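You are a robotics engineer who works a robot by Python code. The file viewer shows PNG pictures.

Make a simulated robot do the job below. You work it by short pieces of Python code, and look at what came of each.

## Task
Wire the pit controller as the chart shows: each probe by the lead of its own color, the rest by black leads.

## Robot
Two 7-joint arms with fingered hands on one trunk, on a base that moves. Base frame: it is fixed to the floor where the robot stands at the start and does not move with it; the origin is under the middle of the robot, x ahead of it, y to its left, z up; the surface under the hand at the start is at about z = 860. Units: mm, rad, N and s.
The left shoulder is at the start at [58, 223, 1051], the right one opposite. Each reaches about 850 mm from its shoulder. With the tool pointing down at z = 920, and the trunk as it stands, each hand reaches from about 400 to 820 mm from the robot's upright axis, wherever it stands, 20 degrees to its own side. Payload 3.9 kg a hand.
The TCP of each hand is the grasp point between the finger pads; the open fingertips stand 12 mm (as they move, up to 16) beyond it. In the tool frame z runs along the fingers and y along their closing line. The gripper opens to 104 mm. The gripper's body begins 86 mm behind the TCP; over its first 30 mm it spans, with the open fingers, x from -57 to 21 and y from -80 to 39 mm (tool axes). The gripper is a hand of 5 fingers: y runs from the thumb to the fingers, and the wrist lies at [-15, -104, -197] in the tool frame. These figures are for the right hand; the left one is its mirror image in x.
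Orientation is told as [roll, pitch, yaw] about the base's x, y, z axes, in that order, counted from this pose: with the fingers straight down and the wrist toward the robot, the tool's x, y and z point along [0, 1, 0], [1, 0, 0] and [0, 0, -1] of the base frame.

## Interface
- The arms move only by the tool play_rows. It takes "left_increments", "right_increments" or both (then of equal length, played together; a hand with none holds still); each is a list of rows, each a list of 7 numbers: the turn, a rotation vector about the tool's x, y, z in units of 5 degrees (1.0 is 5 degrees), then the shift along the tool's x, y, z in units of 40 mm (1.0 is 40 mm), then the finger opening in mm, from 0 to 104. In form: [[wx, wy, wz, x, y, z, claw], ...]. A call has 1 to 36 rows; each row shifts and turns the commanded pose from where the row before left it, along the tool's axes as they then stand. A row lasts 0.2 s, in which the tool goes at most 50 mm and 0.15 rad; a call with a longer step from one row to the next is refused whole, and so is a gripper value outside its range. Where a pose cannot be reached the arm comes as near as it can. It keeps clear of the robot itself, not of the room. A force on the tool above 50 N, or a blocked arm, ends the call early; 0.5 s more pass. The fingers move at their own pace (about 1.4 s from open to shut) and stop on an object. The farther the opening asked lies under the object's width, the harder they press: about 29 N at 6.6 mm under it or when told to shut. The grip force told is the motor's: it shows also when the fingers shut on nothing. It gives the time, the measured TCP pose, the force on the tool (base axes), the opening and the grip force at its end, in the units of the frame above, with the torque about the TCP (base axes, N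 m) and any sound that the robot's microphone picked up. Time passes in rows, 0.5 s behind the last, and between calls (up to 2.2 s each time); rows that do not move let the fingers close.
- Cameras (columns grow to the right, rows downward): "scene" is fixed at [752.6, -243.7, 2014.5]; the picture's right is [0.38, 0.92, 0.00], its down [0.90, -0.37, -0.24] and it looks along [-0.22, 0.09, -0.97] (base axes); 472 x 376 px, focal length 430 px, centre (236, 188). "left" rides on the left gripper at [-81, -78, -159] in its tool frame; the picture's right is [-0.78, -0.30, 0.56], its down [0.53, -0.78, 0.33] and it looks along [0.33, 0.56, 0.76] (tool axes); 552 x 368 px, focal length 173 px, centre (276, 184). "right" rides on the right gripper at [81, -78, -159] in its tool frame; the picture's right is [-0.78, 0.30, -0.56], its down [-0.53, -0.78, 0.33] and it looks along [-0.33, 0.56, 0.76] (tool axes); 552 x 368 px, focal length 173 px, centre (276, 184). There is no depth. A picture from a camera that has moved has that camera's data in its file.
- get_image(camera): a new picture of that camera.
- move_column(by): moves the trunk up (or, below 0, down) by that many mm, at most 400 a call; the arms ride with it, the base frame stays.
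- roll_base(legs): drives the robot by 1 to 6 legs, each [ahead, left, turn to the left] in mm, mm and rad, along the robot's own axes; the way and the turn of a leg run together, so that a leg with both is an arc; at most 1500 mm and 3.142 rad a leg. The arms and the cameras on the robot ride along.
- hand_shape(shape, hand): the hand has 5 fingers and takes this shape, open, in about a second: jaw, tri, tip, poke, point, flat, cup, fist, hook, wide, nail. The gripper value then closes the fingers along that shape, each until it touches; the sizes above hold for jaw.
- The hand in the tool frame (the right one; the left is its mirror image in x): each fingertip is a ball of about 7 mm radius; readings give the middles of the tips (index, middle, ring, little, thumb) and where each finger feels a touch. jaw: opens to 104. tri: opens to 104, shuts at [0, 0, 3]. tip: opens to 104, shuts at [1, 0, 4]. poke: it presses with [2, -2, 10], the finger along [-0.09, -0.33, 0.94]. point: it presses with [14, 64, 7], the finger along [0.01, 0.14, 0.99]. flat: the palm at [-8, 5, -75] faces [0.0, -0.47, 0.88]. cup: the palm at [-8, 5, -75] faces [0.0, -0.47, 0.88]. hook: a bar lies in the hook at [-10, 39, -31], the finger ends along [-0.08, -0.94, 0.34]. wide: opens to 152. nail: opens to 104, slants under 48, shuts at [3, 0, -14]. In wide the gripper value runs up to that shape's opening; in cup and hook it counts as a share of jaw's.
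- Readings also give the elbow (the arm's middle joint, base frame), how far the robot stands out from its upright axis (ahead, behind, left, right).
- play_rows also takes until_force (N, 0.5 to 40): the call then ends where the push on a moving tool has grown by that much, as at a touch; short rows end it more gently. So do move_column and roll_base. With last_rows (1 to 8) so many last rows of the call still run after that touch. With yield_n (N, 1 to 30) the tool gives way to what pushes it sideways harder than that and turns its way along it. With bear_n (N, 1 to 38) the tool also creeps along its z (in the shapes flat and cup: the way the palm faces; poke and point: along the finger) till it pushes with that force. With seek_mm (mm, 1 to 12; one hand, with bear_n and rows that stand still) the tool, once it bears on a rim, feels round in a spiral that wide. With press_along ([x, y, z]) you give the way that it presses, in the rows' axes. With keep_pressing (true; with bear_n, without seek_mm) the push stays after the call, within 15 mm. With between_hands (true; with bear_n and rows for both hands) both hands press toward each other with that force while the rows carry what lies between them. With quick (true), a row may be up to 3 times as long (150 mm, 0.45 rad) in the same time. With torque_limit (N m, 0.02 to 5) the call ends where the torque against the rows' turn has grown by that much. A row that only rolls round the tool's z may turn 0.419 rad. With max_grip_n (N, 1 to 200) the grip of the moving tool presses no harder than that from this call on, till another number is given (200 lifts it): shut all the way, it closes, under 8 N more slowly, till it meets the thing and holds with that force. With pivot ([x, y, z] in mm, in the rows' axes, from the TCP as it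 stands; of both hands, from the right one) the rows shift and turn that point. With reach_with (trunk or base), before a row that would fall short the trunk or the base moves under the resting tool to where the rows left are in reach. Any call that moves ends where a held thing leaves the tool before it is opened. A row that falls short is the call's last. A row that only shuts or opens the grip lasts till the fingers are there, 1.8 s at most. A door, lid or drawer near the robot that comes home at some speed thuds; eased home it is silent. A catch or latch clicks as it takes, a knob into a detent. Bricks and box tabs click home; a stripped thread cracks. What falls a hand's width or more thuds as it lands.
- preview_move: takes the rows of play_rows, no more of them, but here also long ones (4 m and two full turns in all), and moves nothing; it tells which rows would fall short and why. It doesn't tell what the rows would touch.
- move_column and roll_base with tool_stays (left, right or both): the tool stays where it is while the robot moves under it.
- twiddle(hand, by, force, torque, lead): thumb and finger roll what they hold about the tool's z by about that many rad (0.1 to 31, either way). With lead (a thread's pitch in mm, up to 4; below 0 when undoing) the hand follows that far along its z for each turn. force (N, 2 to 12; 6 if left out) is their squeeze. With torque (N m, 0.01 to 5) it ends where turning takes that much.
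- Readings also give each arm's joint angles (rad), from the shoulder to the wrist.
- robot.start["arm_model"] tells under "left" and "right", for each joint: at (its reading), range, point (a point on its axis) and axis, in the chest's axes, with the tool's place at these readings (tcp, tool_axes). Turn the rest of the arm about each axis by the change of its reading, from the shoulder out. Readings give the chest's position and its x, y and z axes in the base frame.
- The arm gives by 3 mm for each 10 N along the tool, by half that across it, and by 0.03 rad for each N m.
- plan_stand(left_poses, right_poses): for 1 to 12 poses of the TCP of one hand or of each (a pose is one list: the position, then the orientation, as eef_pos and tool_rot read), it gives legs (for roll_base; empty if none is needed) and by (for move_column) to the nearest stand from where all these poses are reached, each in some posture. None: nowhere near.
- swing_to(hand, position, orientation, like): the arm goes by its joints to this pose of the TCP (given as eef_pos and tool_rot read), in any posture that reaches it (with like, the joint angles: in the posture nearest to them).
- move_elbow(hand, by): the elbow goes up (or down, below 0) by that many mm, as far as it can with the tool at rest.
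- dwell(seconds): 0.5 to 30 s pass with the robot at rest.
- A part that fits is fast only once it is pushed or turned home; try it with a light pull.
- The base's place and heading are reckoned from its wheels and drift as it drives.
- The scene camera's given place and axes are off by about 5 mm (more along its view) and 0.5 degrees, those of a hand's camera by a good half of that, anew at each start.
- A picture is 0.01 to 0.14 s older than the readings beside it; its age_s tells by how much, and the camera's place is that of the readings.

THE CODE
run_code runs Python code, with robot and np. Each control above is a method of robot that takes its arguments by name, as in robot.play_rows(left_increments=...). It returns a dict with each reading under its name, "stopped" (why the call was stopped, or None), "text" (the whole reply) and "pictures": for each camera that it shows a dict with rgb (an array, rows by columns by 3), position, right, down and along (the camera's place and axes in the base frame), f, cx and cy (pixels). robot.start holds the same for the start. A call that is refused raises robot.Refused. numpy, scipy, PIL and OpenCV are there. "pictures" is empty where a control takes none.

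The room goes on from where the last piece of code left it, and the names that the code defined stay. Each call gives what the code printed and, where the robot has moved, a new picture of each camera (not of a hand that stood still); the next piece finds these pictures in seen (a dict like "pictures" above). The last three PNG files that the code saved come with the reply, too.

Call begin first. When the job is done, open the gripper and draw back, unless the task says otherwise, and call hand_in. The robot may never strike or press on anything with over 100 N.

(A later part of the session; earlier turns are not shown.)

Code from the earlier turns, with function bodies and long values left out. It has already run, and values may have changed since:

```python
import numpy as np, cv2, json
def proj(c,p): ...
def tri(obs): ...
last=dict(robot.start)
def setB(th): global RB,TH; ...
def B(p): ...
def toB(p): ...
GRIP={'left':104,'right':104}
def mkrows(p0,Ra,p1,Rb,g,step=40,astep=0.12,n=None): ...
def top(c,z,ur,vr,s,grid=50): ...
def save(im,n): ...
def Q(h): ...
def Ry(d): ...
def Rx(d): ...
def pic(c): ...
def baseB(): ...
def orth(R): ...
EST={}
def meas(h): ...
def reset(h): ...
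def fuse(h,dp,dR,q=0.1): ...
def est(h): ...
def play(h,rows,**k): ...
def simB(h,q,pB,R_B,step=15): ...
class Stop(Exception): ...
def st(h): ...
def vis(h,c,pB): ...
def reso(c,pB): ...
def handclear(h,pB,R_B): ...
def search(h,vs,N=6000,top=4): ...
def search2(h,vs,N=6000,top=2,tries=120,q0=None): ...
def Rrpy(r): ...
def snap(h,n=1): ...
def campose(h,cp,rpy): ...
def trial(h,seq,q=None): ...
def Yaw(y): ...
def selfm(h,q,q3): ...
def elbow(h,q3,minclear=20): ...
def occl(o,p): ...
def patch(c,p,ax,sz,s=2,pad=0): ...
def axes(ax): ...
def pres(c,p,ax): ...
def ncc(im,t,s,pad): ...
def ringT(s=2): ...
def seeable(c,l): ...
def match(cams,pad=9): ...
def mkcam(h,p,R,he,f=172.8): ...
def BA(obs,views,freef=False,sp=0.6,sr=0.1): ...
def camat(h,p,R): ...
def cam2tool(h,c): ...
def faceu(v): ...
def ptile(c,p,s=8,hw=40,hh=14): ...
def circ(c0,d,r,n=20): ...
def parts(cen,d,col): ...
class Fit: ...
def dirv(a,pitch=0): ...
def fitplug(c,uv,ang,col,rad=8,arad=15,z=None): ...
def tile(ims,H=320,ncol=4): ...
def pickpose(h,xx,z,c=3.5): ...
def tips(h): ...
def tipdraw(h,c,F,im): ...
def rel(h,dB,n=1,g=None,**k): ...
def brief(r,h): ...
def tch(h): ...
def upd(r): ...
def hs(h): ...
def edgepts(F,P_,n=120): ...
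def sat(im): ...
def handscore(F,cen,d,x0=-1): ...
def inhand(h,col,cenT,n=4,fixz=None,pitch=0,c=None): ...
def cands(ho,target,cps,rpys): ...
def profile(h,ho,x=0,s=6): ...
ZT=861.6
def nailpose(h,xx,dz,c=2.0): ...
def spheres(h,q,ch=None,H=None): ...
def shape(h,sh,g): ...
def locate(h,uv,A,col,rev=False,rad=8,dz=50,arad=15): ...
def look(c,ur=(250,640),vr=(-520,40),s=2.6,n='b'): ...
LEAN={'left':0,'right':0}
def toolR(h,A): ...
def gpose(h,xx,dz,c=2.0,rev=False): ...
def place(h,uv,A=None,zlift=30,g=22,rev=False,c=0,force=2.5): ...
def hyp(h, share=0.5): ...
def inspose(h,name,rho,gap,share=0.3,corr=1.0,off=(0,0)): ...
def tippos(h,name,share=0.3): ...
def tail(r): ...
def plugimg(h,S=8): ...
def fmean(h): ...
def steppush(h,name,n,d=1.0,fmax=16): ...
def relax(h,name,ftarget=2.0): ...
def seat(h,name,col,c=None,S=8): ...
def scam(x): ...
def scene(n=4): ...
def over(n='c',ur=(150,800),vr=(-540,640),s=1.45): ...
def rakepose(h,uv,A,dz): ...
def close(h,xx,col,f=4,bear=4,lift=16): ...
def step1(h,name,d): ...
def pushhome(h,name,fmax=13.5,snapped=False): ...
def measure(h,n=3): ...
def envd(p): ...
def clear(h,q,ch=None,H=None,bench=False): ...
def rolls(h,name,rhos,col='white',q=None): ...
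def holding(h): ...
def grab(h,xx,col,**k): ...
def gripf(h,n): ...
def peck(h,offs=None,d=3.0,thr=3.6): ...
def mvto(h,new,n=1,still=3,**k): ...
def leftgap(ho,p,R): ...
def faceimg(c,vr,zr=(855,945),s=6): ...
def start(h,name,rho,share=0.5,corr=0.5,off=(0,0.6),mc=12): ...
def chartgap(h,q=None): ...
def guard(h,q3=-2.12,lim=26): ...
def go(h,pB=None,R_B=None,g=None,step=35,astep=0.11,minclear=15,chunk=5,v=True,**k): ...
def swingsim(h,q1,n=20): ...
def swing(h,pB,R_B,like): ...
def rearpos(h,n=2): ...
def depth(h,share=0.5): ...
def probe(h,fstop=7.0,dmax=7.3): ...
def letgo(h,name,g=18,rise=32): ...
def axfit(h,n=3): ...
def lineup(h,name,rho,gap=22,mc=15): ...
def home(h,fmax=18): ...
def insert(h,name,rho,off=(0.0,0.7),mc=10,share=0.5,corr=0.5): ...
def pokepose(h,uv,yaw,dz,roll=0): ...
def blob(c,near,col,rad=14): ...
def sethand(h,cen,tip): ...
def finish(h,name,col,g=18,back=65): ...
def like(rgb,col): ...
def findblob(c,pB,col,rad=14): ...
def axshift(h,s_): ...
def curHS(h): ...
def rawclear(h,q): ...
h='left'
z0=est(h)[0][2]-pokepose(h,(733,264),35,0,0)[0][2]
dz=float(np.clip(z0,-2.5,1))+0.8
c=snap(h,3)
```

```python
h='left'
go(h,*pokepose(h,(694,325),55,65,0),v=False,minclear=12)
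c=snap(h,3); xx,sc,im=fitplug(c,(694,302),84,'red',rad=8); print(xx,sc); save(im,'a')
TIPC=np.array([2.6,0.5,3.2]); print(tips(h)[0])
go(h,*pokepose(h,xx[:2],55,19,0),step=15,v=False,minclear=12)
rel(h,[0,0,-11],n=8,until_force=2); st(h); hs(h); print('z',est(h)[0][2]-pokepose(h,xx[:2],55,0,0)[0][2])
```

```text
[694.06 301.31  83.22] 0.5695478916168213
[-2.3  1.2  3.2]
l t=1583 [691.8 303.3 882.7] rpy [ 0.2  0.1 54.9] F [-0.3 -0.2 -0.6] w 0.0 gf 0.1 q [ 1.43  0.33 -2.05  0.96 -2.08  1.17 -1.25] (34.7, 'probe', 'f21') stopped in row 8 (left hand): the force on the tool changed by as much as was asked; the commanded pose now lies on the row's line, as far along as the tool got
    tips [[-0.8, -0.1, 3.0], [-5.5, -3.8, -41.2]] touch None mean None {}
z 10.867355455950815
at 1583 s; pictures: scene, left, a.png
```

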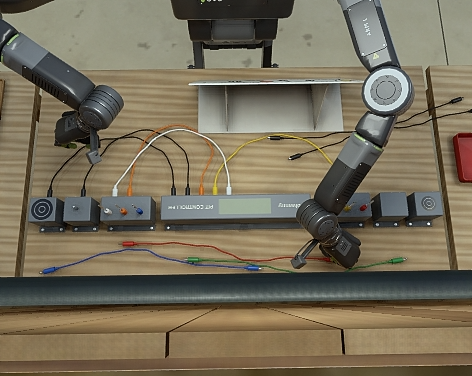

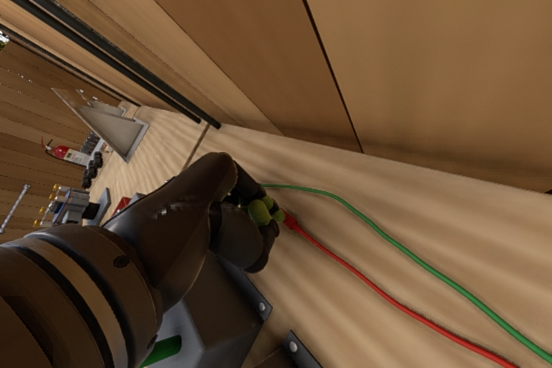

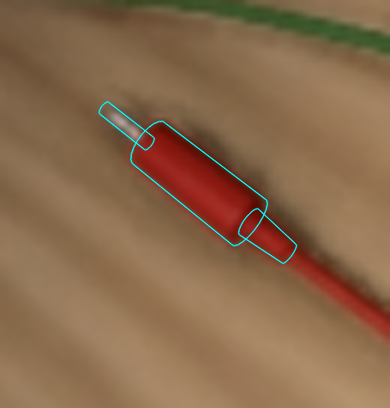

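```python
h='left'
e=EST[h]; r=play(h,mkrows(e['p'],e['R'],e['p']+[0,0,-1.6],e['R'],GRIP[h],n=1)+[[0,0,0,0,0,0,GRIP[h]]]*3); hs(h); st(h)
def crop(c,pB,half=30,S=8):
    m=proj(c,B(pB)); x,y=int(m[0]),int(m[1]); return cv2.resize(c['rgb'][max(0,y-half):y+half,max(0,x-half):x+half],None,fx=S,fy=S,interpolation=cv2.INTER_CUBIC)
ims=[crop(snap(h,2),est(h)[0])]
if last['left_touch'] and last['left_touch'][0] is not None:
    d=-dirv(xx[2])
    for i in range(3):
        e=EST[h]; r=play(h,mkrows(e['p'],e['R'],e['p']+B(d*35),e['R'],GRIP[h],n=6)+[[0,0,0,0,0,0,GRIP[h]]]*2); hs(h); guard(h)
        if not last['left_touch'] or last['left_touch'][0] is None: break
    ims.append(crop(snap(h,2),est(h)[0])); st(h)
save(np.hstack(ims),'a')
```

```text
tips [[-0.8, -0.1, 3.0], [-5.5, -3.8, -41.2]] touch [[-3.9, 2.2, 10.9], None, None, None, None] mean [0.2 0.2 0.4] {}
l t=1584 [691.8 303.5 881.7] rpy [ 0.2  0.1 55. ] F [0.8 0.5 0.9] w 0.0 gf 0.0 q [ 1.43  0.33 -2.06  0.95 -2.08  1.17 -1.25] (34.1, 'probe', 'f21') 
    tips [[-1.7, 0.9, 3.0], [-5.5, -3.8, -41.2]] touch None mean [-0.1  0.  -0.1] {}
Traceback (most recent call last):
  File "code185", line 10, in <module>
    if not last['left_touch'] or last['left_touch'][0] is None: break
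           ~~~~^^^^^^^^^^^^^^
KeyError: 'left_touch'
at 1586 s; pictures: scene, left
```

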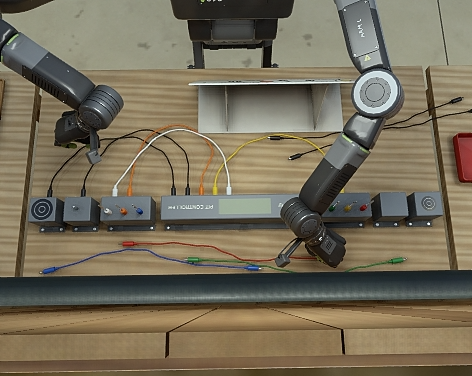

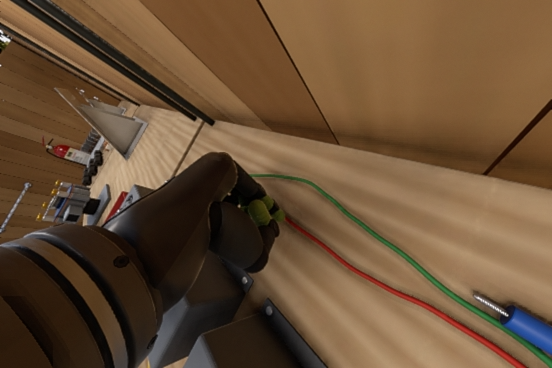

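```python
h='left'; save(ims[0],'b')
rel(h,[0,0,25],n=2); go(h,*pokepose(h,(694,322),55,65,0),v=False,minclear=12)
c=snap(h,3); xx,sc,im=fitplug(c,(693,292),84,'red',rad=15); print(xx,sc); save(im,'a')
```

```text
[693.78 300.87  83.64] 0.5865799188613892
at 1587 s; pictures: scene, left, b.png, a.png
```

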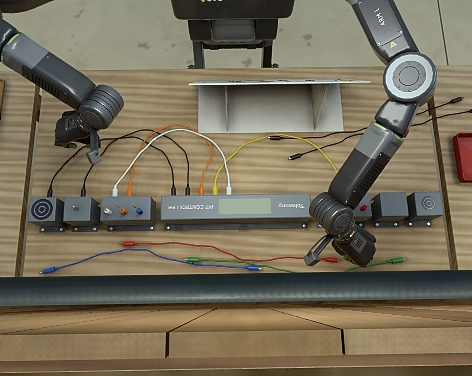

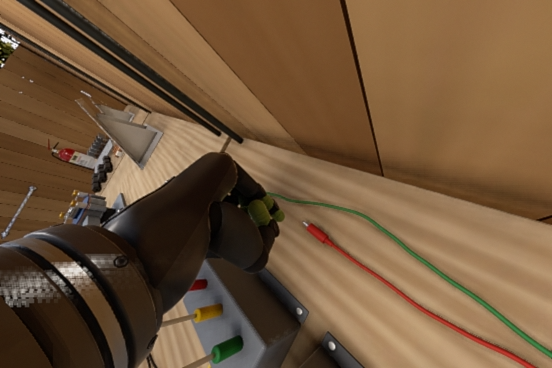

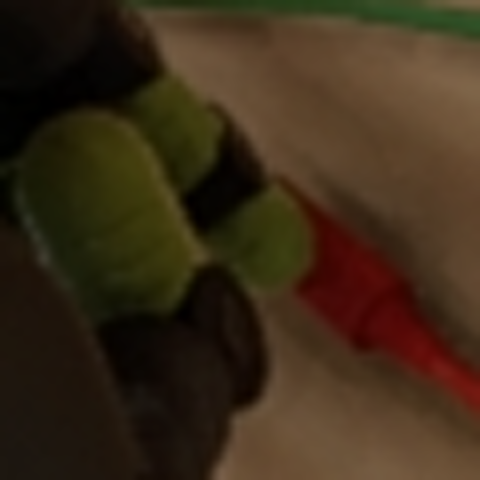

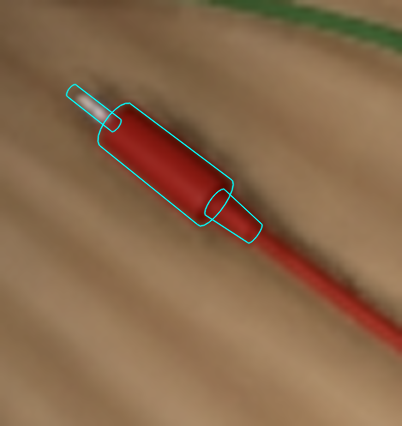

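```python
h='left'; TIPC=np.array([4.0,2.2,3.2])
def touch0(h): t=last.get(h+'_touch'); return t[0] if t else None
go(h,*pokepose(h,xx[:2]+[0,2],55,14,0),step=15,v=False,minclear=12)
g=GRIP[h]
r=play(h,[[0,0,0,0,0,0,g]]*8,bear_n=2.5,press_along=[0,0,1]); hs(h); st(h); z=est(h)[0][2]-pokepose(h,xx[:2],55,0,0)[0][2]; print('z',z)
ims=[crop(snap(h,2),est(h)[0])]
if z>5 and touch0(h):
    d=-dirv(xx[2])
    for i in range(3):
        e=EST[h]; r=play(h,mkrows(e['p'],e['R'],e['p']+B(d*35),e['R'],g,n=7)+[[0,0,0,0,0,0,g]]*2,bear_n=2.5,press_along=[0,0,1]); hs(h); z=est(h)[0][2]-pokepose(h,xx[:2],55,0,0)[0][2]; print('z',round(z,1),chartgap(h))
        if z<5 or not touch0(h): break
    ims.append(crop(snap(h,2),est(h)[0])); st(h)
rel(h,[0,0,25],n=2); save(np.hstack(ims),'a')
p,_=est(h); go(h,*pokepose(h,(690,p[1]+25),30,75,0),v=False,minclear=12)
c=snap(h,3); save(top(c,866,(580,800),(-100,420),2.4),'b')
```

```text
tips [[-1.6, 0.3, 3.3], [-5.5, -3.8, -41.2]] touch [[-4.7, 2.6, 11.2], None, None, None, None] mean [0.1 0.2 1.6] {}
l t=1591 [689.2 303.4 882.4] rpy [ 0.1 -0.1 55.2] F [0.4 0.5 0.8] w 0.0 gf 0.0 q [ 1.43  0.34 -2.05  0.98 -2.09  1.18 -1.24] (31.8, 'probe', 'f21') 
z 10.576217645712973
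    tips [[-2.0, 0.6, 3.1], [-5.5, -3.8, -41.2]] touch None mean [-0.2 -0.1 -0.2] {}
z 6.4 41.29548706291476
l t=1593 [684.3 268.3 878.2] rpy [ 0.2 -0.1 55.2] F [-0.2  0.5 -0.1] w 0.0 gf 0.1 q [ 1.42  0.27 -2.05  0.96 -2.09  1.22 -1.19] (33.1, 'table', 'f0')
at 1595 s; pictures: scene, left, a.png, b.png
```

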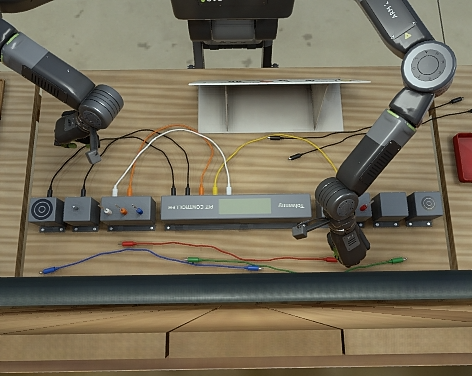

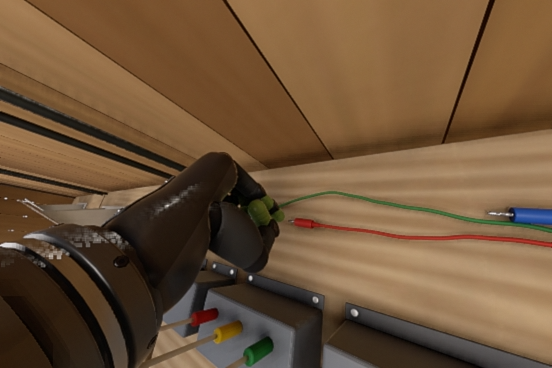

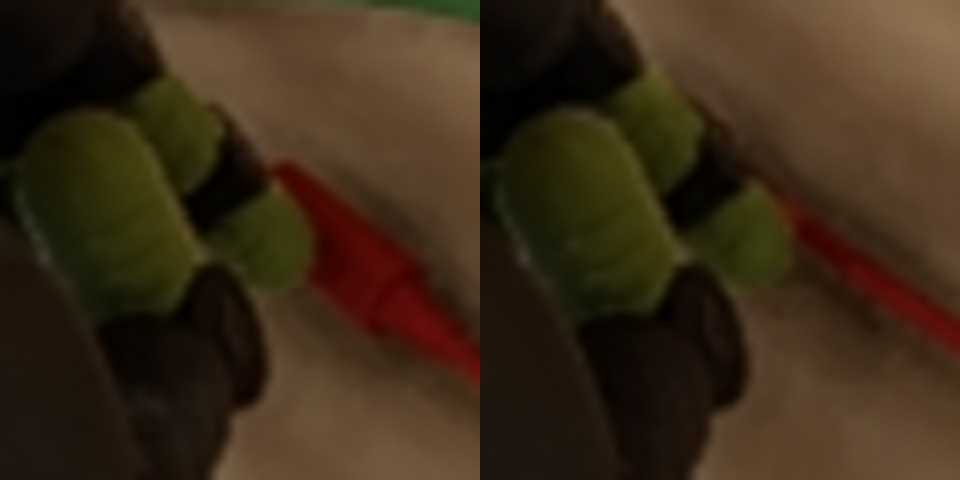

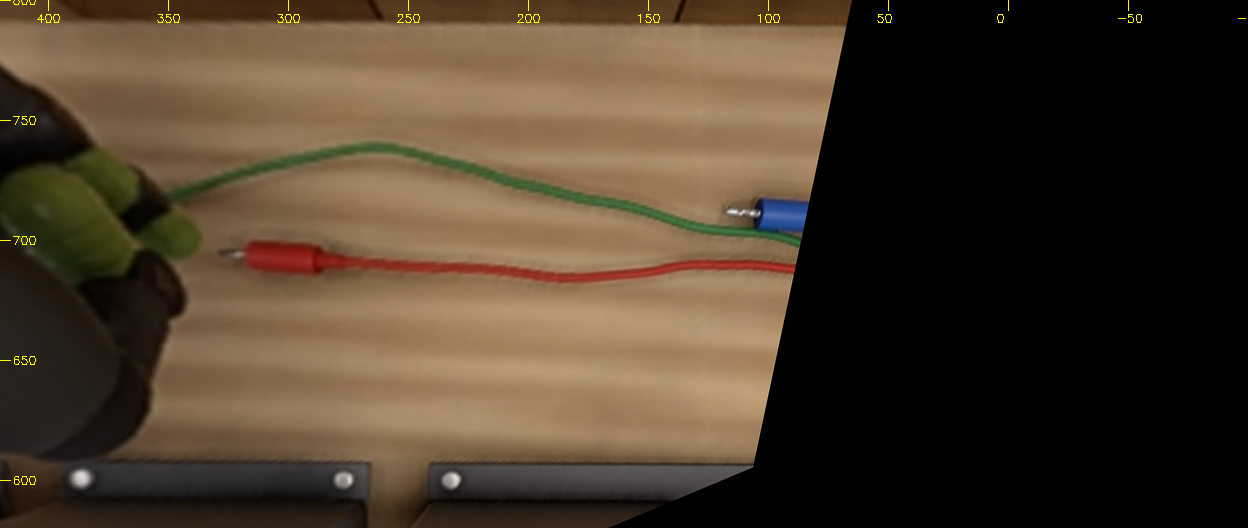

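```python
h='left'
go(h,*pokepose(h,(706,338),55,25,0),step=20,v=False,minclear=12)
go(h,*pokepose(h,(706,338),55,4,0),step=8,v=False,minclear=12,until_force=3)
go(h,*pokepose(h,(706,338),55,-0.3,0),step=3,v=False,minclear=12); hs(h)
go(h,*pokepose(h,(702,322),55,-0.3,0),step=4,v=False,minclear=12); ims=[crop(snap(h,2),est(h)[0])]
for uv in ((696,290),(690,258),(684,226)):
    go(h,*pokepose(h,uv,55,-0.3,0),step=5,v=False,minclear=12,chunk=8); ims.append(crop(snap(h,2),est(h)[0]))
rel(h,[2,3,25],n=2); save(np.hstack([cv2.resize(i,None,fx=.7,fy=.7) for i in ims]),'a')
go(h,*pokepose(h,(690,300),30,85,0),v=False,minclear=12)
c=snap(h,3); save(top(c,866,(580,800),(-100,420),2.4),'b')
```

```text
(elbow up 7)
    tips [[-2.0, 0.6, 3.1], [-5.5, -3.8, -41.2]] touch None mean None {}
at 1613 s; pictures: scene, left, a.png, b.png
```

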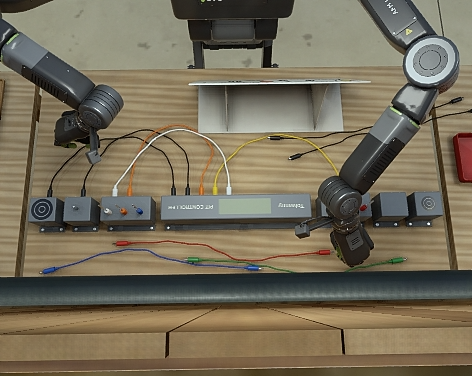

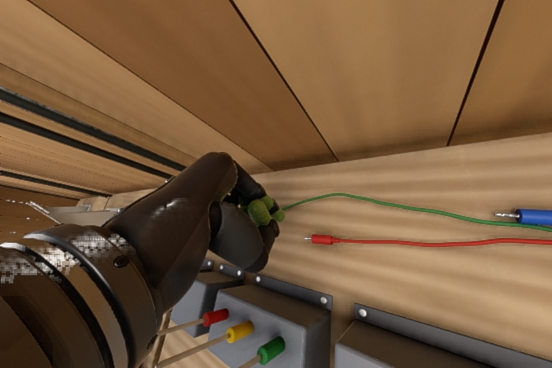

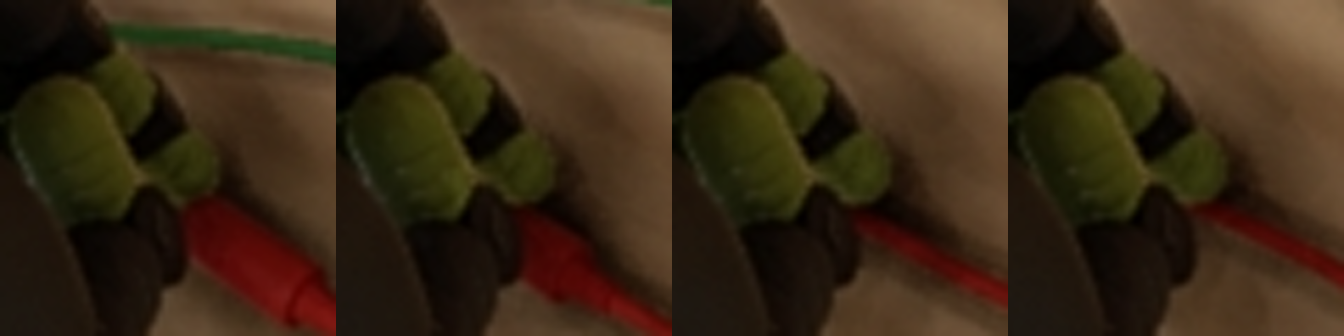

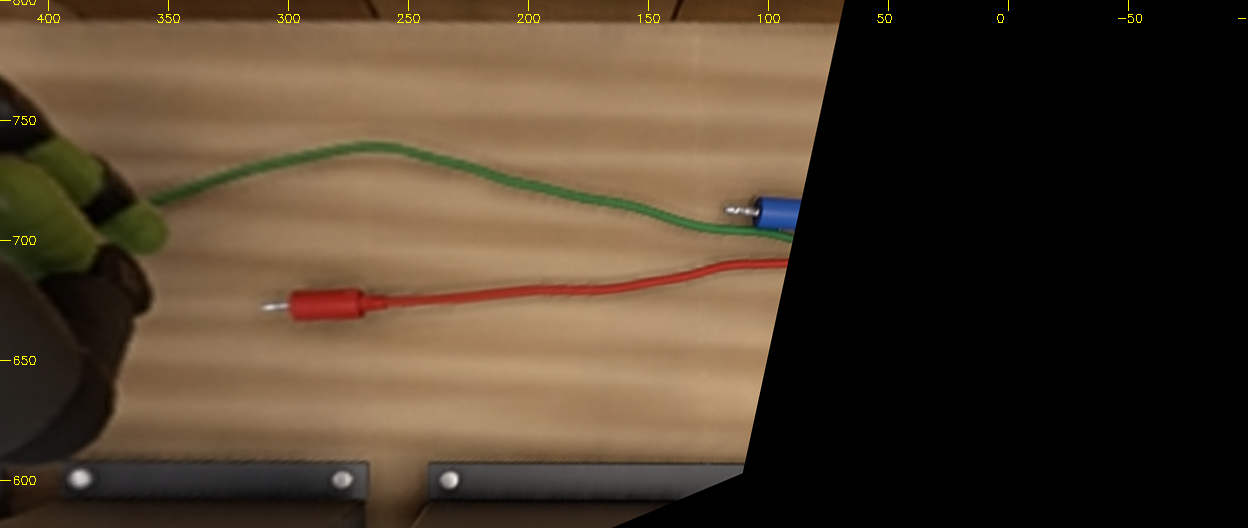

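```python
h='left'
go(h,(690,215,1000),Yaw(15),minclear=12)
shape(h,'nail',22); reset(h); st(h)
for ln in (15,20,25,30):
    LEAN[h]=ln; a=simB(h,Q(h),*gpose(h,np.r_[673,284,92],50,0,True)); b=simB(h,a[0][-1],*gpose(h,np.r_[673,284,92],0,0,True)); print(ln,a[1:],b[1],round(b[3],2),rawclear(h,b[0][-1]))
LEAN[h]=0
```

```text
l t=1614 [ 690.6  215.6 1001. ] rpy [ 0.1  0.  15. ] F [ 0.3  0.2 -0.1] w 0.0 gf 0.0 q [ 1.71  0.44 -2.08  1.35 -2.04  0.97 -1.7 ] (55.2, 'wall', 'f6') 
l t=1617 [ 690.9  216.  1001.4] rpy [ 0.   0.  15.1] F [-0.4 -0.5  0.3] w 20.6 gf 0.0 q [ 1.71  0.44 -2.08  1.35 -2.04  0.97 -1.7 ] (48.0, 'wall', 'f4') 
15 (True, (7.5, 'probe', 'f21'), 0.32663964952633684) True 0.32 {'dev': (20, 'f20'), 'probe': (-9, 'wrist'), 'chart': (55, 'upper'), 'wall': (64, 'f4')}
20 (True, (14.7, 'probe', 'f21'), 0.300010356894604) True 0.29 {'dev': (20, 'f20'), 'probe': (5, 'wrist'), 'chart': (55, 'upper'), 'wall': (64, 'f4')}
25 (True, (22.8, 'probe', 'f21'), 0.27315903797922036) True 0.26 {'dev': (12, 'cam'), 'probe': (19, 'wrist'), 'chart': (54, 'upper'), 'wall': (63, 'f4')}
30 (True, (31.5, 'probe', 'f21'), 0.24615013098387806) True 0.23 {'dev': (-1, 'cam'), 'probe': (27, 'f21'), 'chart': (52, 'upper'), 'wall': (63, 'f4')}
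at 1617 s; pictures: scene, left
```

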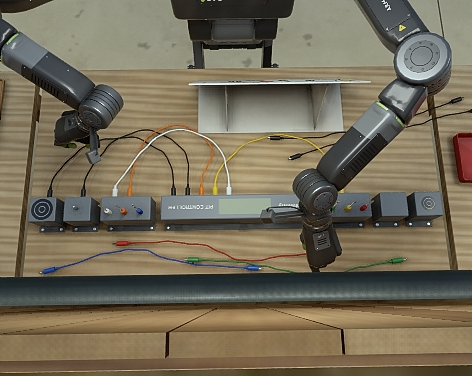

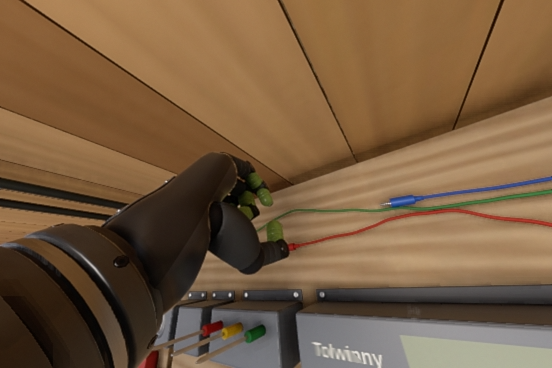

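```python
h='left'; LEAN[h]=24
try:
    xx=np.r_[673,284,92.]
    go(h,*gpose(h,xx,45,-10,True),v=False,minclear=12)
    c=snap(h,3); xx,sc,im=fitplug(c,xx[:2],92,'red'); print(xx,sc); save(im,'a')
    go(h,*gpose(h,xx,20,-1,True),step=15,v=False,minclear=10); go(h,*gpose(h,xx,5,-1,True),step=10,v=False,minclear=10)
    rel(h,[0,0,-9],n=6,until_force=2.5); st(h); hs(h); z0=est(h)[0][2]-gpose(h,xx,0,-1,True)[0][2]; print('z0',z0); assert z0<2.4
    dn=[float(x) for x in est(h)[1].T@np.array([0,0,-1.])]
    play(h,[[0,0,0,0,0,0,22]]+[[0,0,0,0,0,0,0]]*2,max_grip_n=5,bear_n=3,press_along=dn); hs(h)
    rel(h,[0,0,7],n=2); hs(h); print(holding(h),last['left_gripper_width']); save(crop(snap(h,2),est(h)[0]+[0,0,10]),'b')
    if holding(h):
        go(h,*gpose(h,np.r_[675,188,92],7,-1,True),step=12,minclear=10); hs(h)
finally: LEAN[h]=0
```

```text
Traceback (most recent call last):
  File "code190", line 4, in <module>
    go(h,*gpose(h,xx,45,-10,True),v=False,minclear=12)
    ~~^^^^^^^^^^^^^^^^^^^^^^^^^^^^^^^^^^^^^^^^^^^^^^^^
  File "code125", line 18, in go
    if cl[0]<minclear: raise Stop(f'clearance {cl} ok={ok} margin={mg:.2f}')
                       ^^^^^^^^^^^^^^^^^^^^^^^^^^^^^^^^^^^^^^^^^^^^^^^^^^^^^
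Stop: clearance (11.9, 'probe', 'f21') ok=True margin=0.27
at 1617 s; pictures: none, as the robot has not moved
```

```python
h='left'; LEAN[h]=24
try:
    xx=np.r_[673,284,92.]
    p,R=gpose(h,xx,55,0,True); go(h,p+[8,-25,20],R,v=False,minclear=12); go(h,*gpose(h,xx,45,0,True),v=False,minclear=12)
    c=snap(h,3); xx,sc,im=fitplug(c,xx[:2],92,'red'); print(xx,sc); save(im,'a')
    go(h,*gpose(h,xx,20,0,True),step=15,v=False,minclear=10); go(h,*gpose(h,xx,5,0,True),step=10,v=False,minclear=10)
    rel(h,[0,0,-9],n=6,until_force=2.5); st(h); hs(h); z0=est(h)[0][2]-gpose(h,xx,0,0,True)[0][2]; print('z0',z0); assert z0<2.4
    dn=[float(x) for x in est(h)[1].T@np.array([0,0,-1.])]
    play(h,[[0,0,0,0,0,0,22]]+[[0,0,0,0,0,0,0]]*2,max_grip_n=5,bear_n=3,press_along=dn); hs(h)
    rel(h,[0,0,7],n=2); hs(h); print(holding(h),last['left_gripper_width']); save(crop(snap(h,2),est(h)[0]+[0,0,10]),'b')
    if holding(h):
        go(h,*gpose(h,np.r_[675,188,92],7,0,True),step=12,minclear=10); hs(h)
finally: LEAN[h]=0
```

```text
[673.57 281.37  90.78] 0.5947983264923096
l t=1623 [674.9 290.5 856.4] rpy [24.3 -0.3  0.7] F [ 1.6 -0.5  1.7] w 21.4 gf 0.1 q [ 1.44  0.38 -2.19  1.17 -2.38  0.93 -1.88] (13.9, 'probe', 'wrist') stopped in row 6 (left hand): the force on the tool changed by as much as was asked; the commanded pose now lies on the row's line, as far along as the tool got
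    tips [[-1.6, 17.6, -13.7], [-1.8, -19.1, -15.2]] touch [[-5.8, 14.6, -5.3], None, None, None, None] mean None {}
z0 -0.015784086962298716
    tips [[-3.5, 10.3, -14.2], [-3.0, -14.3, -15.1]] touch [[-4.2, 5.0, -9.4], None, None, None, [-3.0, -8.9, -13.8]] mean [0.3 0.2 1.7] {}
    tips [[-2.6, 10.1, -13.8], [-1.9, -13.2, -15.4]] touch [[-2.7, 5.1, -12.0], None, None, None, [-3.4, -7.4, -14.6]] mean None {}
True 7.8
l t=1629 [674.5 196.1 863.9] rpy [23.9 -0.   1.9] F [-0.6 -1.3  0.2] w 7.8 gf 2.7 q [ 1.42  0.18 -2.13  1.08 -2.3   1.06 -1.86] (25.8, 'dev', 'cam') 
    tips [[-2.6, 10.1, -13.8], [-3.0, -13.9, -15.3]] touch [[-2.9, 4.6, -12.7], None, None, None, [-2.6, -7.5, -14.5]] mean None {}
at 1629 s; pictures: scene, left, a.png, b.png
```

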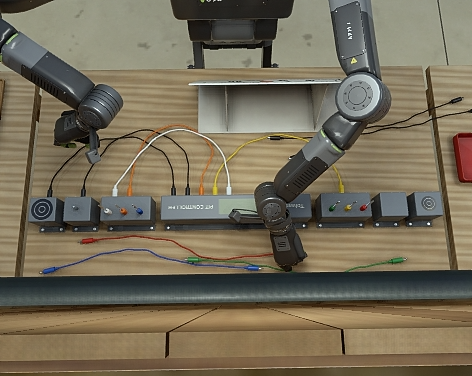

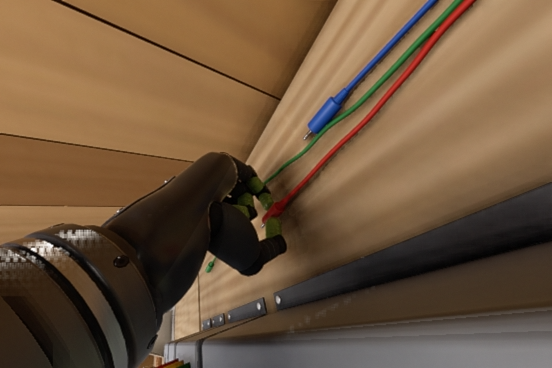

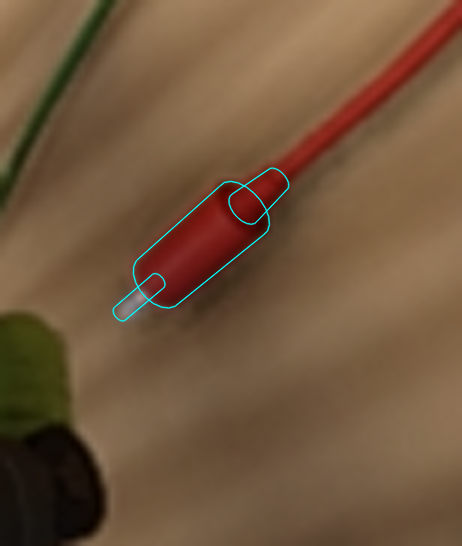

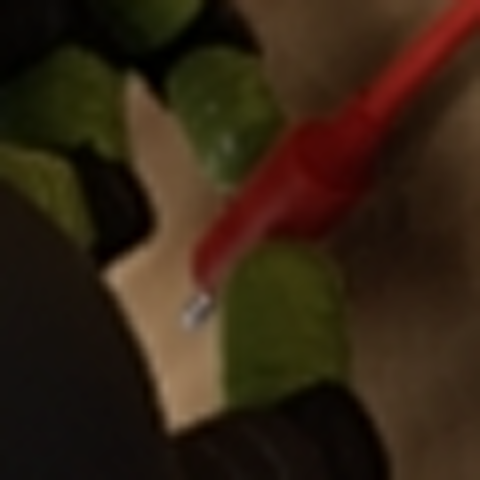

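```python
h='left'
rel(h,[0,0,-9],n=5,until_force=2.5); play(h,[[0,0,0,0,0,0,22]]*2); rel(h,[0,0,35],n=3)
xx,im=locate(h,(675,190),92,'red',rev=True,dz=45,rad=10); save(im,'a')
grab(h,xx,'red',c=0,rev=True,mc=6); gripf(h,12); assert holding(h)
seqR=[((680,175,930),Yaw(2)),((685,140,1060),Ry(-10)@Yaw(2)),((685,90,1250),Ry(-28)@Yaw(0)),((680,60,1420),Rx(8)@Ry(-42)@Yaw(0)),((670,100,1520),Rx(8)@Ry(-48)@Yaw(0)),((460,150,1520),Rx(5)@Ry(-28)@Yaw(5)),((450,580,1470),Ry(-22)@Yaw(10)),((450,580,1410),Ry(-18)@Yaw(10))]
q=trial(h,seqR)
```

```text
plug [671.4 187.7  93.7] score 0.58
l t=1639 [671.5 190.1 854.2] rpy [0.1 0.2 3.7] F [0.1 0.  0.3] w 22.2 gf 0.1 q [ 1.37  0.39 -2.    1.2  -2.33  0.76 -1.73] (18.1, 'dev', 'f20') stopped in row 6 (left hand): the force on the tool changed by as much as was asked; the commanded pose now lies on the row's line, as far along as the tool got
    tips [[-2.9, 18.7, -14.2], [-1.8, -19.1, -15.4]] touch [[-6.2, 14.2, -6.0], None, None, None, None] mean None {}
    tips [[-4.0, 9.8, -13.6], [-2.9, -13.4, -16.7]] touch [[-5.1, 8.1, -11.8], None, None, None, [-2.6, -7.5, -15.9]] mean [0.5 0.4 2.1] {}
l t=1641 [671.  189.6 866.3] rpy [0.1 0.1 3.8] F [-0.2  0.   0.2] w 8.2 gf 5.0 q [ 1.4   0.41 -2.    1.23 -2.32  0.78 -1.73] (28.2, 'dev', 'f20') 
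    tips [[-4.0, 9.8, -13.6], [-2.9, -13.4, -16.7]] touch [[-4.6, 5.0, -13.7], None, None, None, [-3.1, -7.4, -15.7]] mean None {}
l [680 175 930] [0. 0. 2.] True (36.2, 'dev', 'f16') 0.57 [ 1.51  0.41 -1.97  1.28 -2.2   0.84 -1.83] sees [] [] res 0.00
l [ 685  140 1060] [ -0. -10.   2.] True (57.7, 'wall', 'f4') 0.59 [ 1.71  0.43 -1.91  1.5  -2.27  1.02 -1.71] sees [] [] res 0.00
l [ 685   90 1250] [  0. -28.   0.] True (62.1, 'wall', 'f2') 0.52 [ 1.97  0.38 -1.81  1.61 -2.34  1.17 -1.66] sees [] [] res 0.00
l [ 680   60 1420] [ 11. -41.  -7.] True (78.9, 'wall', 'f2') 0.53 [ 2.2   0.25 -1.75  1.45 -2.31  1.22 -1.86] sees [] [] res 0.00
l [ 670  100 1520] [ 12. -47.  -9.] True (97.9, 'wall', 'f1') 0.56 [ 2.32  0.33 -1.69  1.4  -2.26  1.16 -2.01] sees [] [] res 0.00
l [ 460  150 1520] [  3. -28.   3.] True (130.6, 'wall', 'f1') 0.32 [ 2.58  0.53 -1.49  1.75 -1.71  1.69 -1.94] sees [553] [-82] res 0.17
l [ 450  580 1470] [ -4. -22.  11.] True (215.9, 'chart', 'upper') 0.11 [ 2.54  1.36 -1.5   1.48 -1.69  1.6  -2.89] sees [553] [291] res 0.14
l [ 450  580 1410] [ -3. -18.  11.] True (214.9, 'chart', 'upper') 0.12 [ 2.48  1.47 -1.54  1.61 -1.68  1.57 -2.86] sees [553] [291] res 0.14
at 1642 s; pictures: scene, left, a.png
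```

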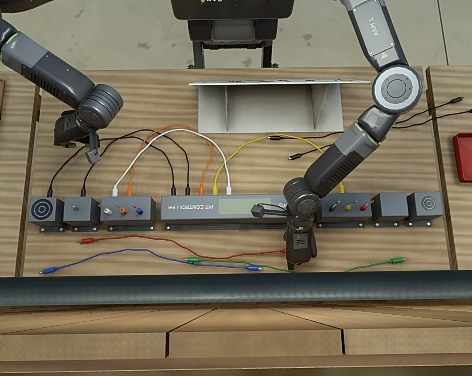

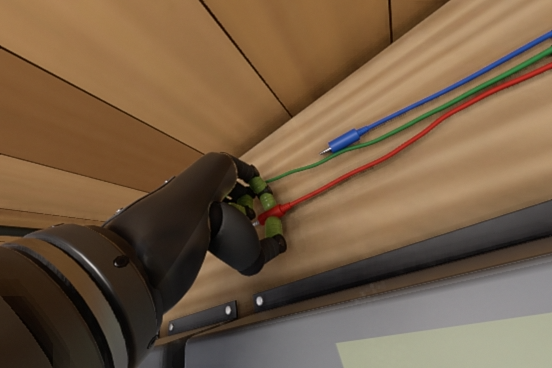

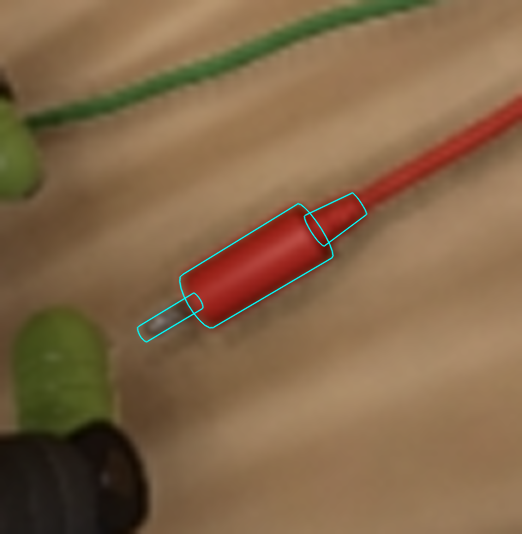

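```python
h='left'
q0=trial(h,seqR[:6])
for rx,ry in ((-30,-20),(-45,0),(-30,-40),(-55,-20)):
    print(rx,ry)
    T=Rx(rx)@Ry(ry)
    q=trial(h,[((470,400,1470),Rx(rx/2)@Ry(-30)@Yaw(70)),((450,500,1440),T@Yaw(130)),((445,500,1390),T@Yaw(150)),((445,400,1300),T@Yaw(175)),((445,260,1100),Rx(rx/2)@Yaw(215)),((450,170,950),Yaw(255)),gpose(h,np.r_[455,150,5],0,0,True)],q=q0)
```

```text
l [680 175 930] [0. 0. 2.] True (36.2, 'dev', 'f16') 0.57 [ 1.51  0.41 -1.97  1.28 -2.2   0.84 -1.83] sees [] [] res 0.00
l [ 685  140 1060] [ -0. -10.   2.] True (57.7, 'wall', 'f4') 0.59 [ 1.71  0.43 -1.91  1.5  -2.27  1.02 -1.71] sees [] [] res 0.00
l [ 685   90 1250] [  0. -28.   0.] True (62.1, 'wall', 'f2') 0.52 [ 1.97  0.38 -1.81  1.61 -2.34  1.17 -1.66] sees [] [] res 0.00
l [ 680   60 1420] [ 11. -41.  -7.] True (78.9, 'wall', 'f2') 0.53 [ 2.2   0.25 -1.75  1.45 -2.31  1.22 -1.86] sees [] [] res 0.00
l [ 670  100 1520] [ 12. -47.  -9.] True (97.9, 'wall', 'f1') 0.56 [ 2.32  0.33 -1.69  1.4  -2.26  1.16 -2.01] sees [] [] res 0.00
l [ 460  150 1520] [  3. -28.   3.] True (130.6, 'wall', 'f1') 0.32 [ 2.58  0.53 -1.49  1.75 -1.71  1.69 -1.94] sees [553] [-82] res 0.17
-30 -20
l [ 470  400 1470] [-33.   4.  73.] True (216.3, 'chart', 'upper') 0.0 [ 2.58  0.98 -1.65  1.72 -1.68  2.01 -1.15] sees [461] [67] res 0.04
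l [ 450  500 1440] [  7.  35. 137.] False (216.3, 'chart', 'upper') 0.0 [ 2.88  0.81 -2.57  1.13 -0.91  2.01 -0.76] sees [553] [-459] res 0.01
l [ 445  500 1390] [ 19.  30. 161.] False (216.3, 'chart', 'upper') 0.0 [ 2.82  0.91 -2.57  1.22 -0.79  2.01 -0.38] sees [553] [-459] res 0.02
l [ 445  400 1300] [  30.   20. -174.] True (189.9, 'chart', 'f2') 0.0 [ 2.71  0.94 -2.56  1.42 -0.49  1.88  0.16] sees [553] [-459] res 0.07
l [ 445  260 1100] [  12.   -9. -146.] True (83.3, 'chart', 'f2') 0.0 [ 2.19  0.7  -2.56  1.59 -0.23  1.38  0.76] sees [374] [29] res 0.22
l [450 170 950] [   0.    0. -105.] True (48.6, 'chart', 'cam') 0.0 [ 1.93  0.52 -2.57  1.75 -0.25  0.56  1.39] sees [216] [-459] res 0.53
l [458. 150. 854.] [  0.   0. -85.] True (21.8, 'dev', 'f9') 0.0 [ 1.67  0.48 -2.53  1.69 -0.17  0.19  1.48] sees [216] [-459] res 1.15
-45 0
l [ 470  400 1470] [-35.  12.  72.] True (216.0, 'chart', 'upper') 0.02 [ 2.55  1.01 -1.6   1.68 -1.62  1.99 -1.1 ] sees [374] [-44] res 0.03
l [ 450  500 1440] [ 33.  33. 140.] False (199.1, 'pole', 'cam') 0.0 [ 2.77  0.86 -2.57  1.14 -0.73  2.01 -0.89] sees [553] [-459] res 0.02
l [ 445  500 1390] [ 41.  21. 158.] False (201.0, 'pole', 'cam') 0.0 [ 2.7   0.94 -2.57  1.24 -0.6   2.01 -0.49] sees [553] [-459] res 0.03
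l [ 445  400 1300] [ 45.   4. 176.] False (170.4, 'chart', 'f1') 0.0 [ 2.51  0.91 -2.57  1.32 -0.27  2.01 -0.01] sees [374] [-459] res 0.00
l [ 445  260 1100] [  19.  -13. -147.] True (83.1, 'chart', 'f2') 0.0 [ 2.16  0.74 -2.56  1.57 -0.16  1.4   0.65] sees [374] [-44] res 0.27
l [450 170 950] [   0.    0. -105.] True (48.6, 'chart', 'cam') 0.0 [ 1.93  0.52 -2.57  1.75 -0.25  0.56  1.39] sees [216] [-459] res 0.53
l [458. 150. 854.] [  0.   0. -85.] True (21.8, 'dev', 'f9') 0.0 [ 1.67  0.48 -2.53  1.69 -0.17  0.19  1.48] sees [216] [-459] res 1.15
-30 -40
l [ 470  400 1470] [-33.   4.  73.] True (216.3, 'chart', 'upper') 0.0 [ 2.58  0.98 -1.65  1.72 -1.68  2.01 -1.15] sees [461] [67] res 0.04
l [ 450  500 1440] [ -9.  48. 137.] True (216.3, 'chart', 'upper') 0.0 [ 2.91  1.02 -2.26  1.3  -1.12  2.01 -0.44] sees [553] [-459] res 0.03
l [ 445  500 1390] [ 13.  47. 167.] True (216.3, 'chart', 'upper') 0.0 [ 2.88  1.11 -2.31  1.34 -0.97  1.99 -0.14] sees [553] [-459] res 0.05
l [ 445  400 1300] [  34.   37. -162.] True (171.3, 'chart', 'f2') 0.05 [ 2.81  1.24 -2.37  1.71 -0.76  1.67  0.44] sees [553] [29] res 0.12
l [ 445  260 1100] [  12.   -9. -146.] True (82.0, 'chart', 'f2') 0.1 [ 2.15  0.75 -2.47  1.59 -0.31  1.4   0.83] sees [374] [29] res 0.22
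l [450 170 950] [   0.    0. -105.] True (48.6, 'chart', 'cam') 0.0 [ 1.93  0.52 -2.57  1.75 -0.25  0.56  1.39] sees [216] [-459] res 0.53
l [458. 150. 854.] [  0.   0. -85.] True (21.8, 'dev', 'f9') 0.0 [ 1.67  0.48 -2.53  1.69 -0.17  0.19  1.48] sees [216] [-459] res 1.15
-55 -20
l [ 470  400 1470] [-37.  16.  72.] True (215.8, 'chart', 'upper') 0.04 [ 2.54  1.03 -1.58  1.66 -1.57  1.97 -1.07] sees [333] [-82] res 0.03
l [ 450  500 1440] [ 35.  49. 157.] False (215.7, 'chart', 'upper') 0.0 [ 2.85  0.95 -2.57  1.05 -0.6   2.01 -0.71] sees [553] [-459] res 0.02
l [ 445  500 1390] [ 49.  35. 177.] False (216.3, 'chart', 'upper') 0.0 [ 2.79  1.05 -2.57  1.13 -0.49  2.01 -0.38] sees [553] [-459] res 0.03
l [ 445  400 1300] [  56.   15. -166.] True (182.9, 'chart', 'f2') 0.0 [ 2.62  1.09 -2.57  1.33 -0.23  1.89  0.02] sees [374] [-459] res 0.08
l [ 445  260 1100] [  23.  -15. -148.] True (83.3, 'chart', 'f2') 0.0 [ 2.14  0.77 -2.56  1.55 -0.12  1.43  0.57] sees [333] [-119] res 0.25
l [450 170 950] [   0.    0. -105.] True (48.6, 'chart', 'cam') 0.0 [ 1.93  0.52 -2.57  1.75 -0.25  0.56  1.39] sees [216] [-459] res 0.53
l [458. 150. 854.] [  0.   0. -85.] True (21.8, 'dev', 'f9') 0.0 [ 1.67  0.48 -2.53  1.69 -0.17  0.19  1.48] sees [216] [-459] res 1.15
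at 1642 s; pictures: none, as the robot has not moved
```

```python
h='left'
for p,R in seqR[:4]:
    go(h,p,R,step=20,v=False,chunk=10); print(toB(last['left_ft_force']).round(1),holding(h),last['left_gripper_width']); assert holding(h)
go(h,*seqR[4],step=12,chunk=12,v=False); upd(robot.dwell(seconds=2)); save(scene(1)['rgb'],'a')
go(h,*seqR[5],step=10,chunk=26,v=False)
go(h,(452,540,1470),Ry(-22)@Yaw(22),step=12,chunk=36); upd(robot.dwell(seconds=4)); print(holding(h))
```

```text
[-0.2  0.6  0.1] True 5.8
[-0.5 -0.9 -0.2] True 5.8
[-0.2  0.5  0.4] True 5.7
[-1.   0.1 -0.1] True 5.5
l t=1671 [ 453.4  538.2 1468.3] rpy [ -8.8 -20.4  23.7] F [-0.7  0.5 -0.4] w 4.7 gf 12.0 q [ 2.55  1.32 -1.52  1.64 -1.79  1.67 -2.52] (216.4, 'chart', 'upper') 
True
at 1675 s; pictures: scene, left, a.png
```

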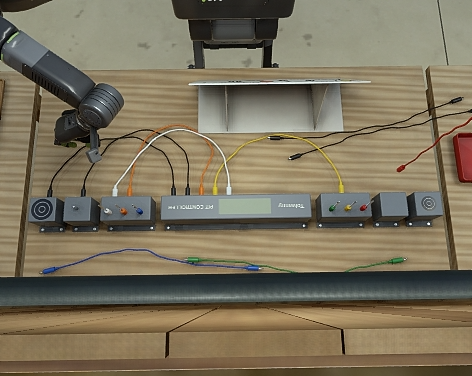

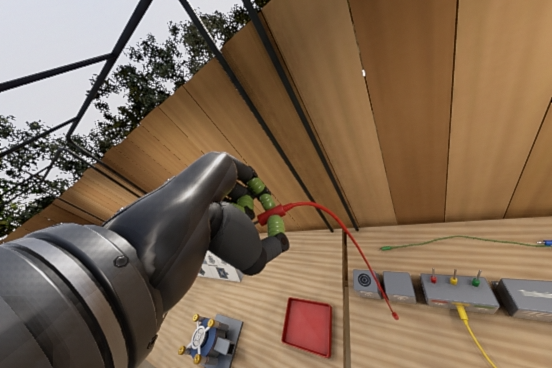

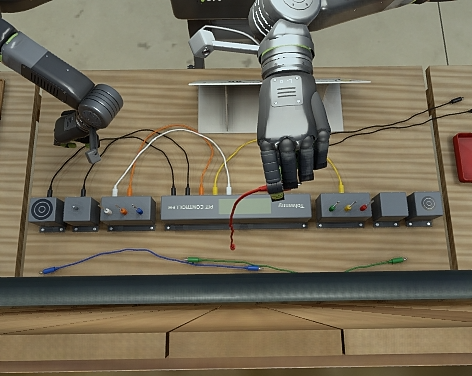

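```python
h='left'
def dangle(h,col,guess):
    Ps=[]
    for i in range(3):
        c1=snap(h,1); cs=scene(1); P=guess
        a=findblob(cs,P,col,12); b=findblob(c1,P,col,12); P,e=tri([(cs,*a),(c1,*b)]); Ps.append(toB(P)); upd(robot.dwell(seconds=0.5))
    print(np.round(Ps)); return np.mean(Ps,0)
c1=snap(h,1); cs=scene(1); P,e=tri([(cs,400,170),(c1,396,317)]); P=toB(P); print(P,e)
p,R=est(h); off=P-p; off[2]=np.clip(off[2],-525,-495); print(off)
tgt=np.array([437,522,ZT+28+2])-off; print(tgt)
seq=[(tgt,R),(tgt+[0,-70,-40],Ry(-15)@Yaw(35)),((440,400,1230),Ry(-5)@Yaw(65)),((440,310,1080),Yaw(110)),((440,230,985),Yaw(170)),((445,175,930),Yaw(230)),gpose(h,np.r_[455,150,5],30,0,True)]
q=trial(h,seq+[gpose(h,np.r_[455,150,5],0,0,True)])
```

```text
[471.23 478.12 948.13] [1.1408143016662982, 1.1408143016663777]
[  17.84  -60.11 -520.17]
[ 419.16  582.11 1411.77]
l [ 419.  582. 1412.] [ -9. -20.  24.] True (216.2, 'chart', 'upper') 0.34 [ 2.54  1.55 -1.53  1.77 -1.79  1.64 -2.61] sees [553] [291] res 0.15
l [ 419.  512. 1372.] [ -9. -12.  36.] True (215.2, 'chart', 'upper') 0.18 [ 2.49  1.46 -1.58  1.99 -1.84  1.83 -2.15] sees [553] [179] res 0.13
l [ 440  400 1230] [-5. -2. 65.] True (150.3, 'chart', 'f14') 0.0 [ 2.23  1.13 -1.81  2.19 -1.78  2.01 -1.1 ] sees [553] [142] res 0.08
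l [ 440  310 1080] [  0.   0. 110.] True (65.2, 'chart', 'f12') 0.0 [ 1.9   0.68 -1.99  1.93 -1.43  1.94 -0.05] sees [553] [179] res 0.04
l [440 230 985] [  0.   0. 170.] True (61.3, 'chart', 'f9') 0.08 [ 1.63  0.52 -1.97  1.54 -1.04  1.67  0.76] sees [374] [67] res 0.01
l [445 175 930] [   0.    0. -130.] True (61.4, 'probe', 'wrist') 0.37 [ 1.51  0.64 -1.97  1.57 -0.9   1.08  1.5 ] sees [216] [-459] res 0.57
l [458. 150. 884.] [  0.   0. -85.] True (24.2, 'dev', 'f12') 0.35 [ 1.56  0.67 -2.22  1.75 -1.12  0.37  2.3 ] sees [216] [-459] res 0.90
l [458. 150. 854.] [  0.   0. -85.] True (21.8, 'dev', 'f9') 0.35 [ 1.48  0.64 -2.2   1.68 -1.12  0.35  2.25] sees [216] [-459] res 1.15
at 1677 s; pictures: none, as the robot has not moved
```

```python
h='left'
tgt=np.array([447,508,ZT+28+2])-off
seq=[(tgt,R),(tgt+[5,-70,-40],Ry(-15)@Yaw(35)),((450,400,1220),Ry(-12)@Yaw(62)),((445,310,1060),Rx(-5)@Ry(-4)@Yaw(108)),((440,230,980),Yaw(170)),((445,175,930),Yaw(230)),gpose(h,np.r_[455,150,5],30,0,True)]
go(h,*seq[0],step=6,chunk=30); upd(robot.dwell(seconds=1))
for p,R_ in seq[1:]:
    go(h,p,R_,step=20,chunk=10,v=False); print(holding(h),last['left_gripper_width'],Q(h)); assert holding(h)
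over(ur=(200,620),vr=(-100,660),s=1.5)
```

```text
l t=1680 [ 428.2  568.8 1412. ] rpy [ -8.9 -20.5  23.7] F [-0.1 -0.4 -1.1] w 5.1 gf 12.2 q [ 2.51  1.53 -1.51  1.78 -1.8   1.63 -2.57] (216.2, 'chart', 'upper') 
True 5.1 [ 2.42  1.41 -1.54  1.97 -1.84  1.82 -2.12]
True 5.6 [ 2.2   1.19 -1.8   2.29 -1.92  1.93 -1.09]
True 5.5 [ 1.93  0.74 -2.06  2.   -1.49  1.79 -0.07]
True 5.5 [ 1.66  0.52 -2.02  1.55 -1.02  1.64  0.74]
True 5.6 [ 1.54  0.64 -2.02  1.58 -0.87  1.06  1.47]
True 5.6 [ 1.64  0.64 -2.31  1.77 -0.99  0.32  2.21]
at 1696 s; pictures: scene, left, c.png
```

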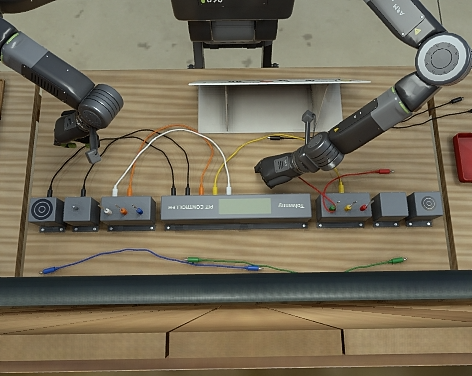

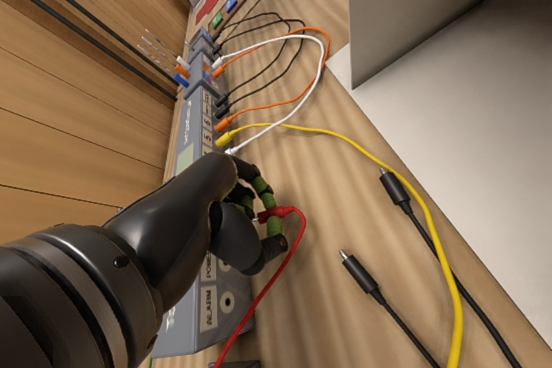

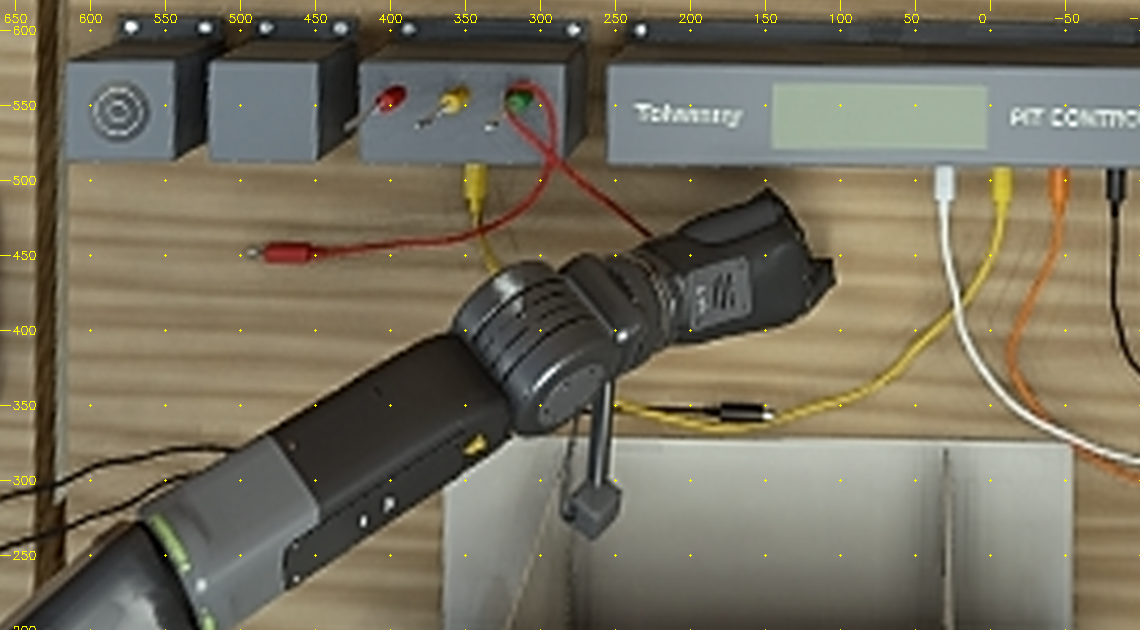

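```python
cs=scene(8); save(crop(cs,np.array([540,310,940.]),half=36,S=12),'a')
h='right'; reset(h); cr=snap(h,3); print(proj(cr,B([570,294,960])))
q=trial(h,[((470,-120,1000),Yaw(-170)),((500,-60,1000),Rx(25)@Yaw(-200))])
for rpy in [(0,0,-180),(0,0,-220),(0,0,-250),(0,0,-270)]:
    p,R=np.array([470,-120,1000.]),Rrpy(rpy); c=camat(h,B(p),RB@R); print(rpy,vis(h,c,np.array([560,294,960.])),proj(c,B([560,294,960])).round())
```

```text
[ 607.62 -269.37]
r [ 470 -120 1000] [   0.    0. -170.] True (76.7, 'probe', 'f16') 0.11 [ 1.57  0.47 -1.82  1.39 -1.09  1.81  0.73] sees [142] [-366] res 0.14
r [ 500  -60 1000] [-24.  -8. 162.] True (52.5, 'probe', 'cam') 0.22 [ 1.41  0.56 -1.64  1.22 -0.78  1.57  0.79] sees [553] [-198] res 0.17
(0, 0, -180) False [427. 370.]
(0, 0, -220) False [400. 218.]
(0, 0, -250) True [366. 144.]
(0, 0, -270) True [337. 101.]
at 1696 s; pictures: a.png
```

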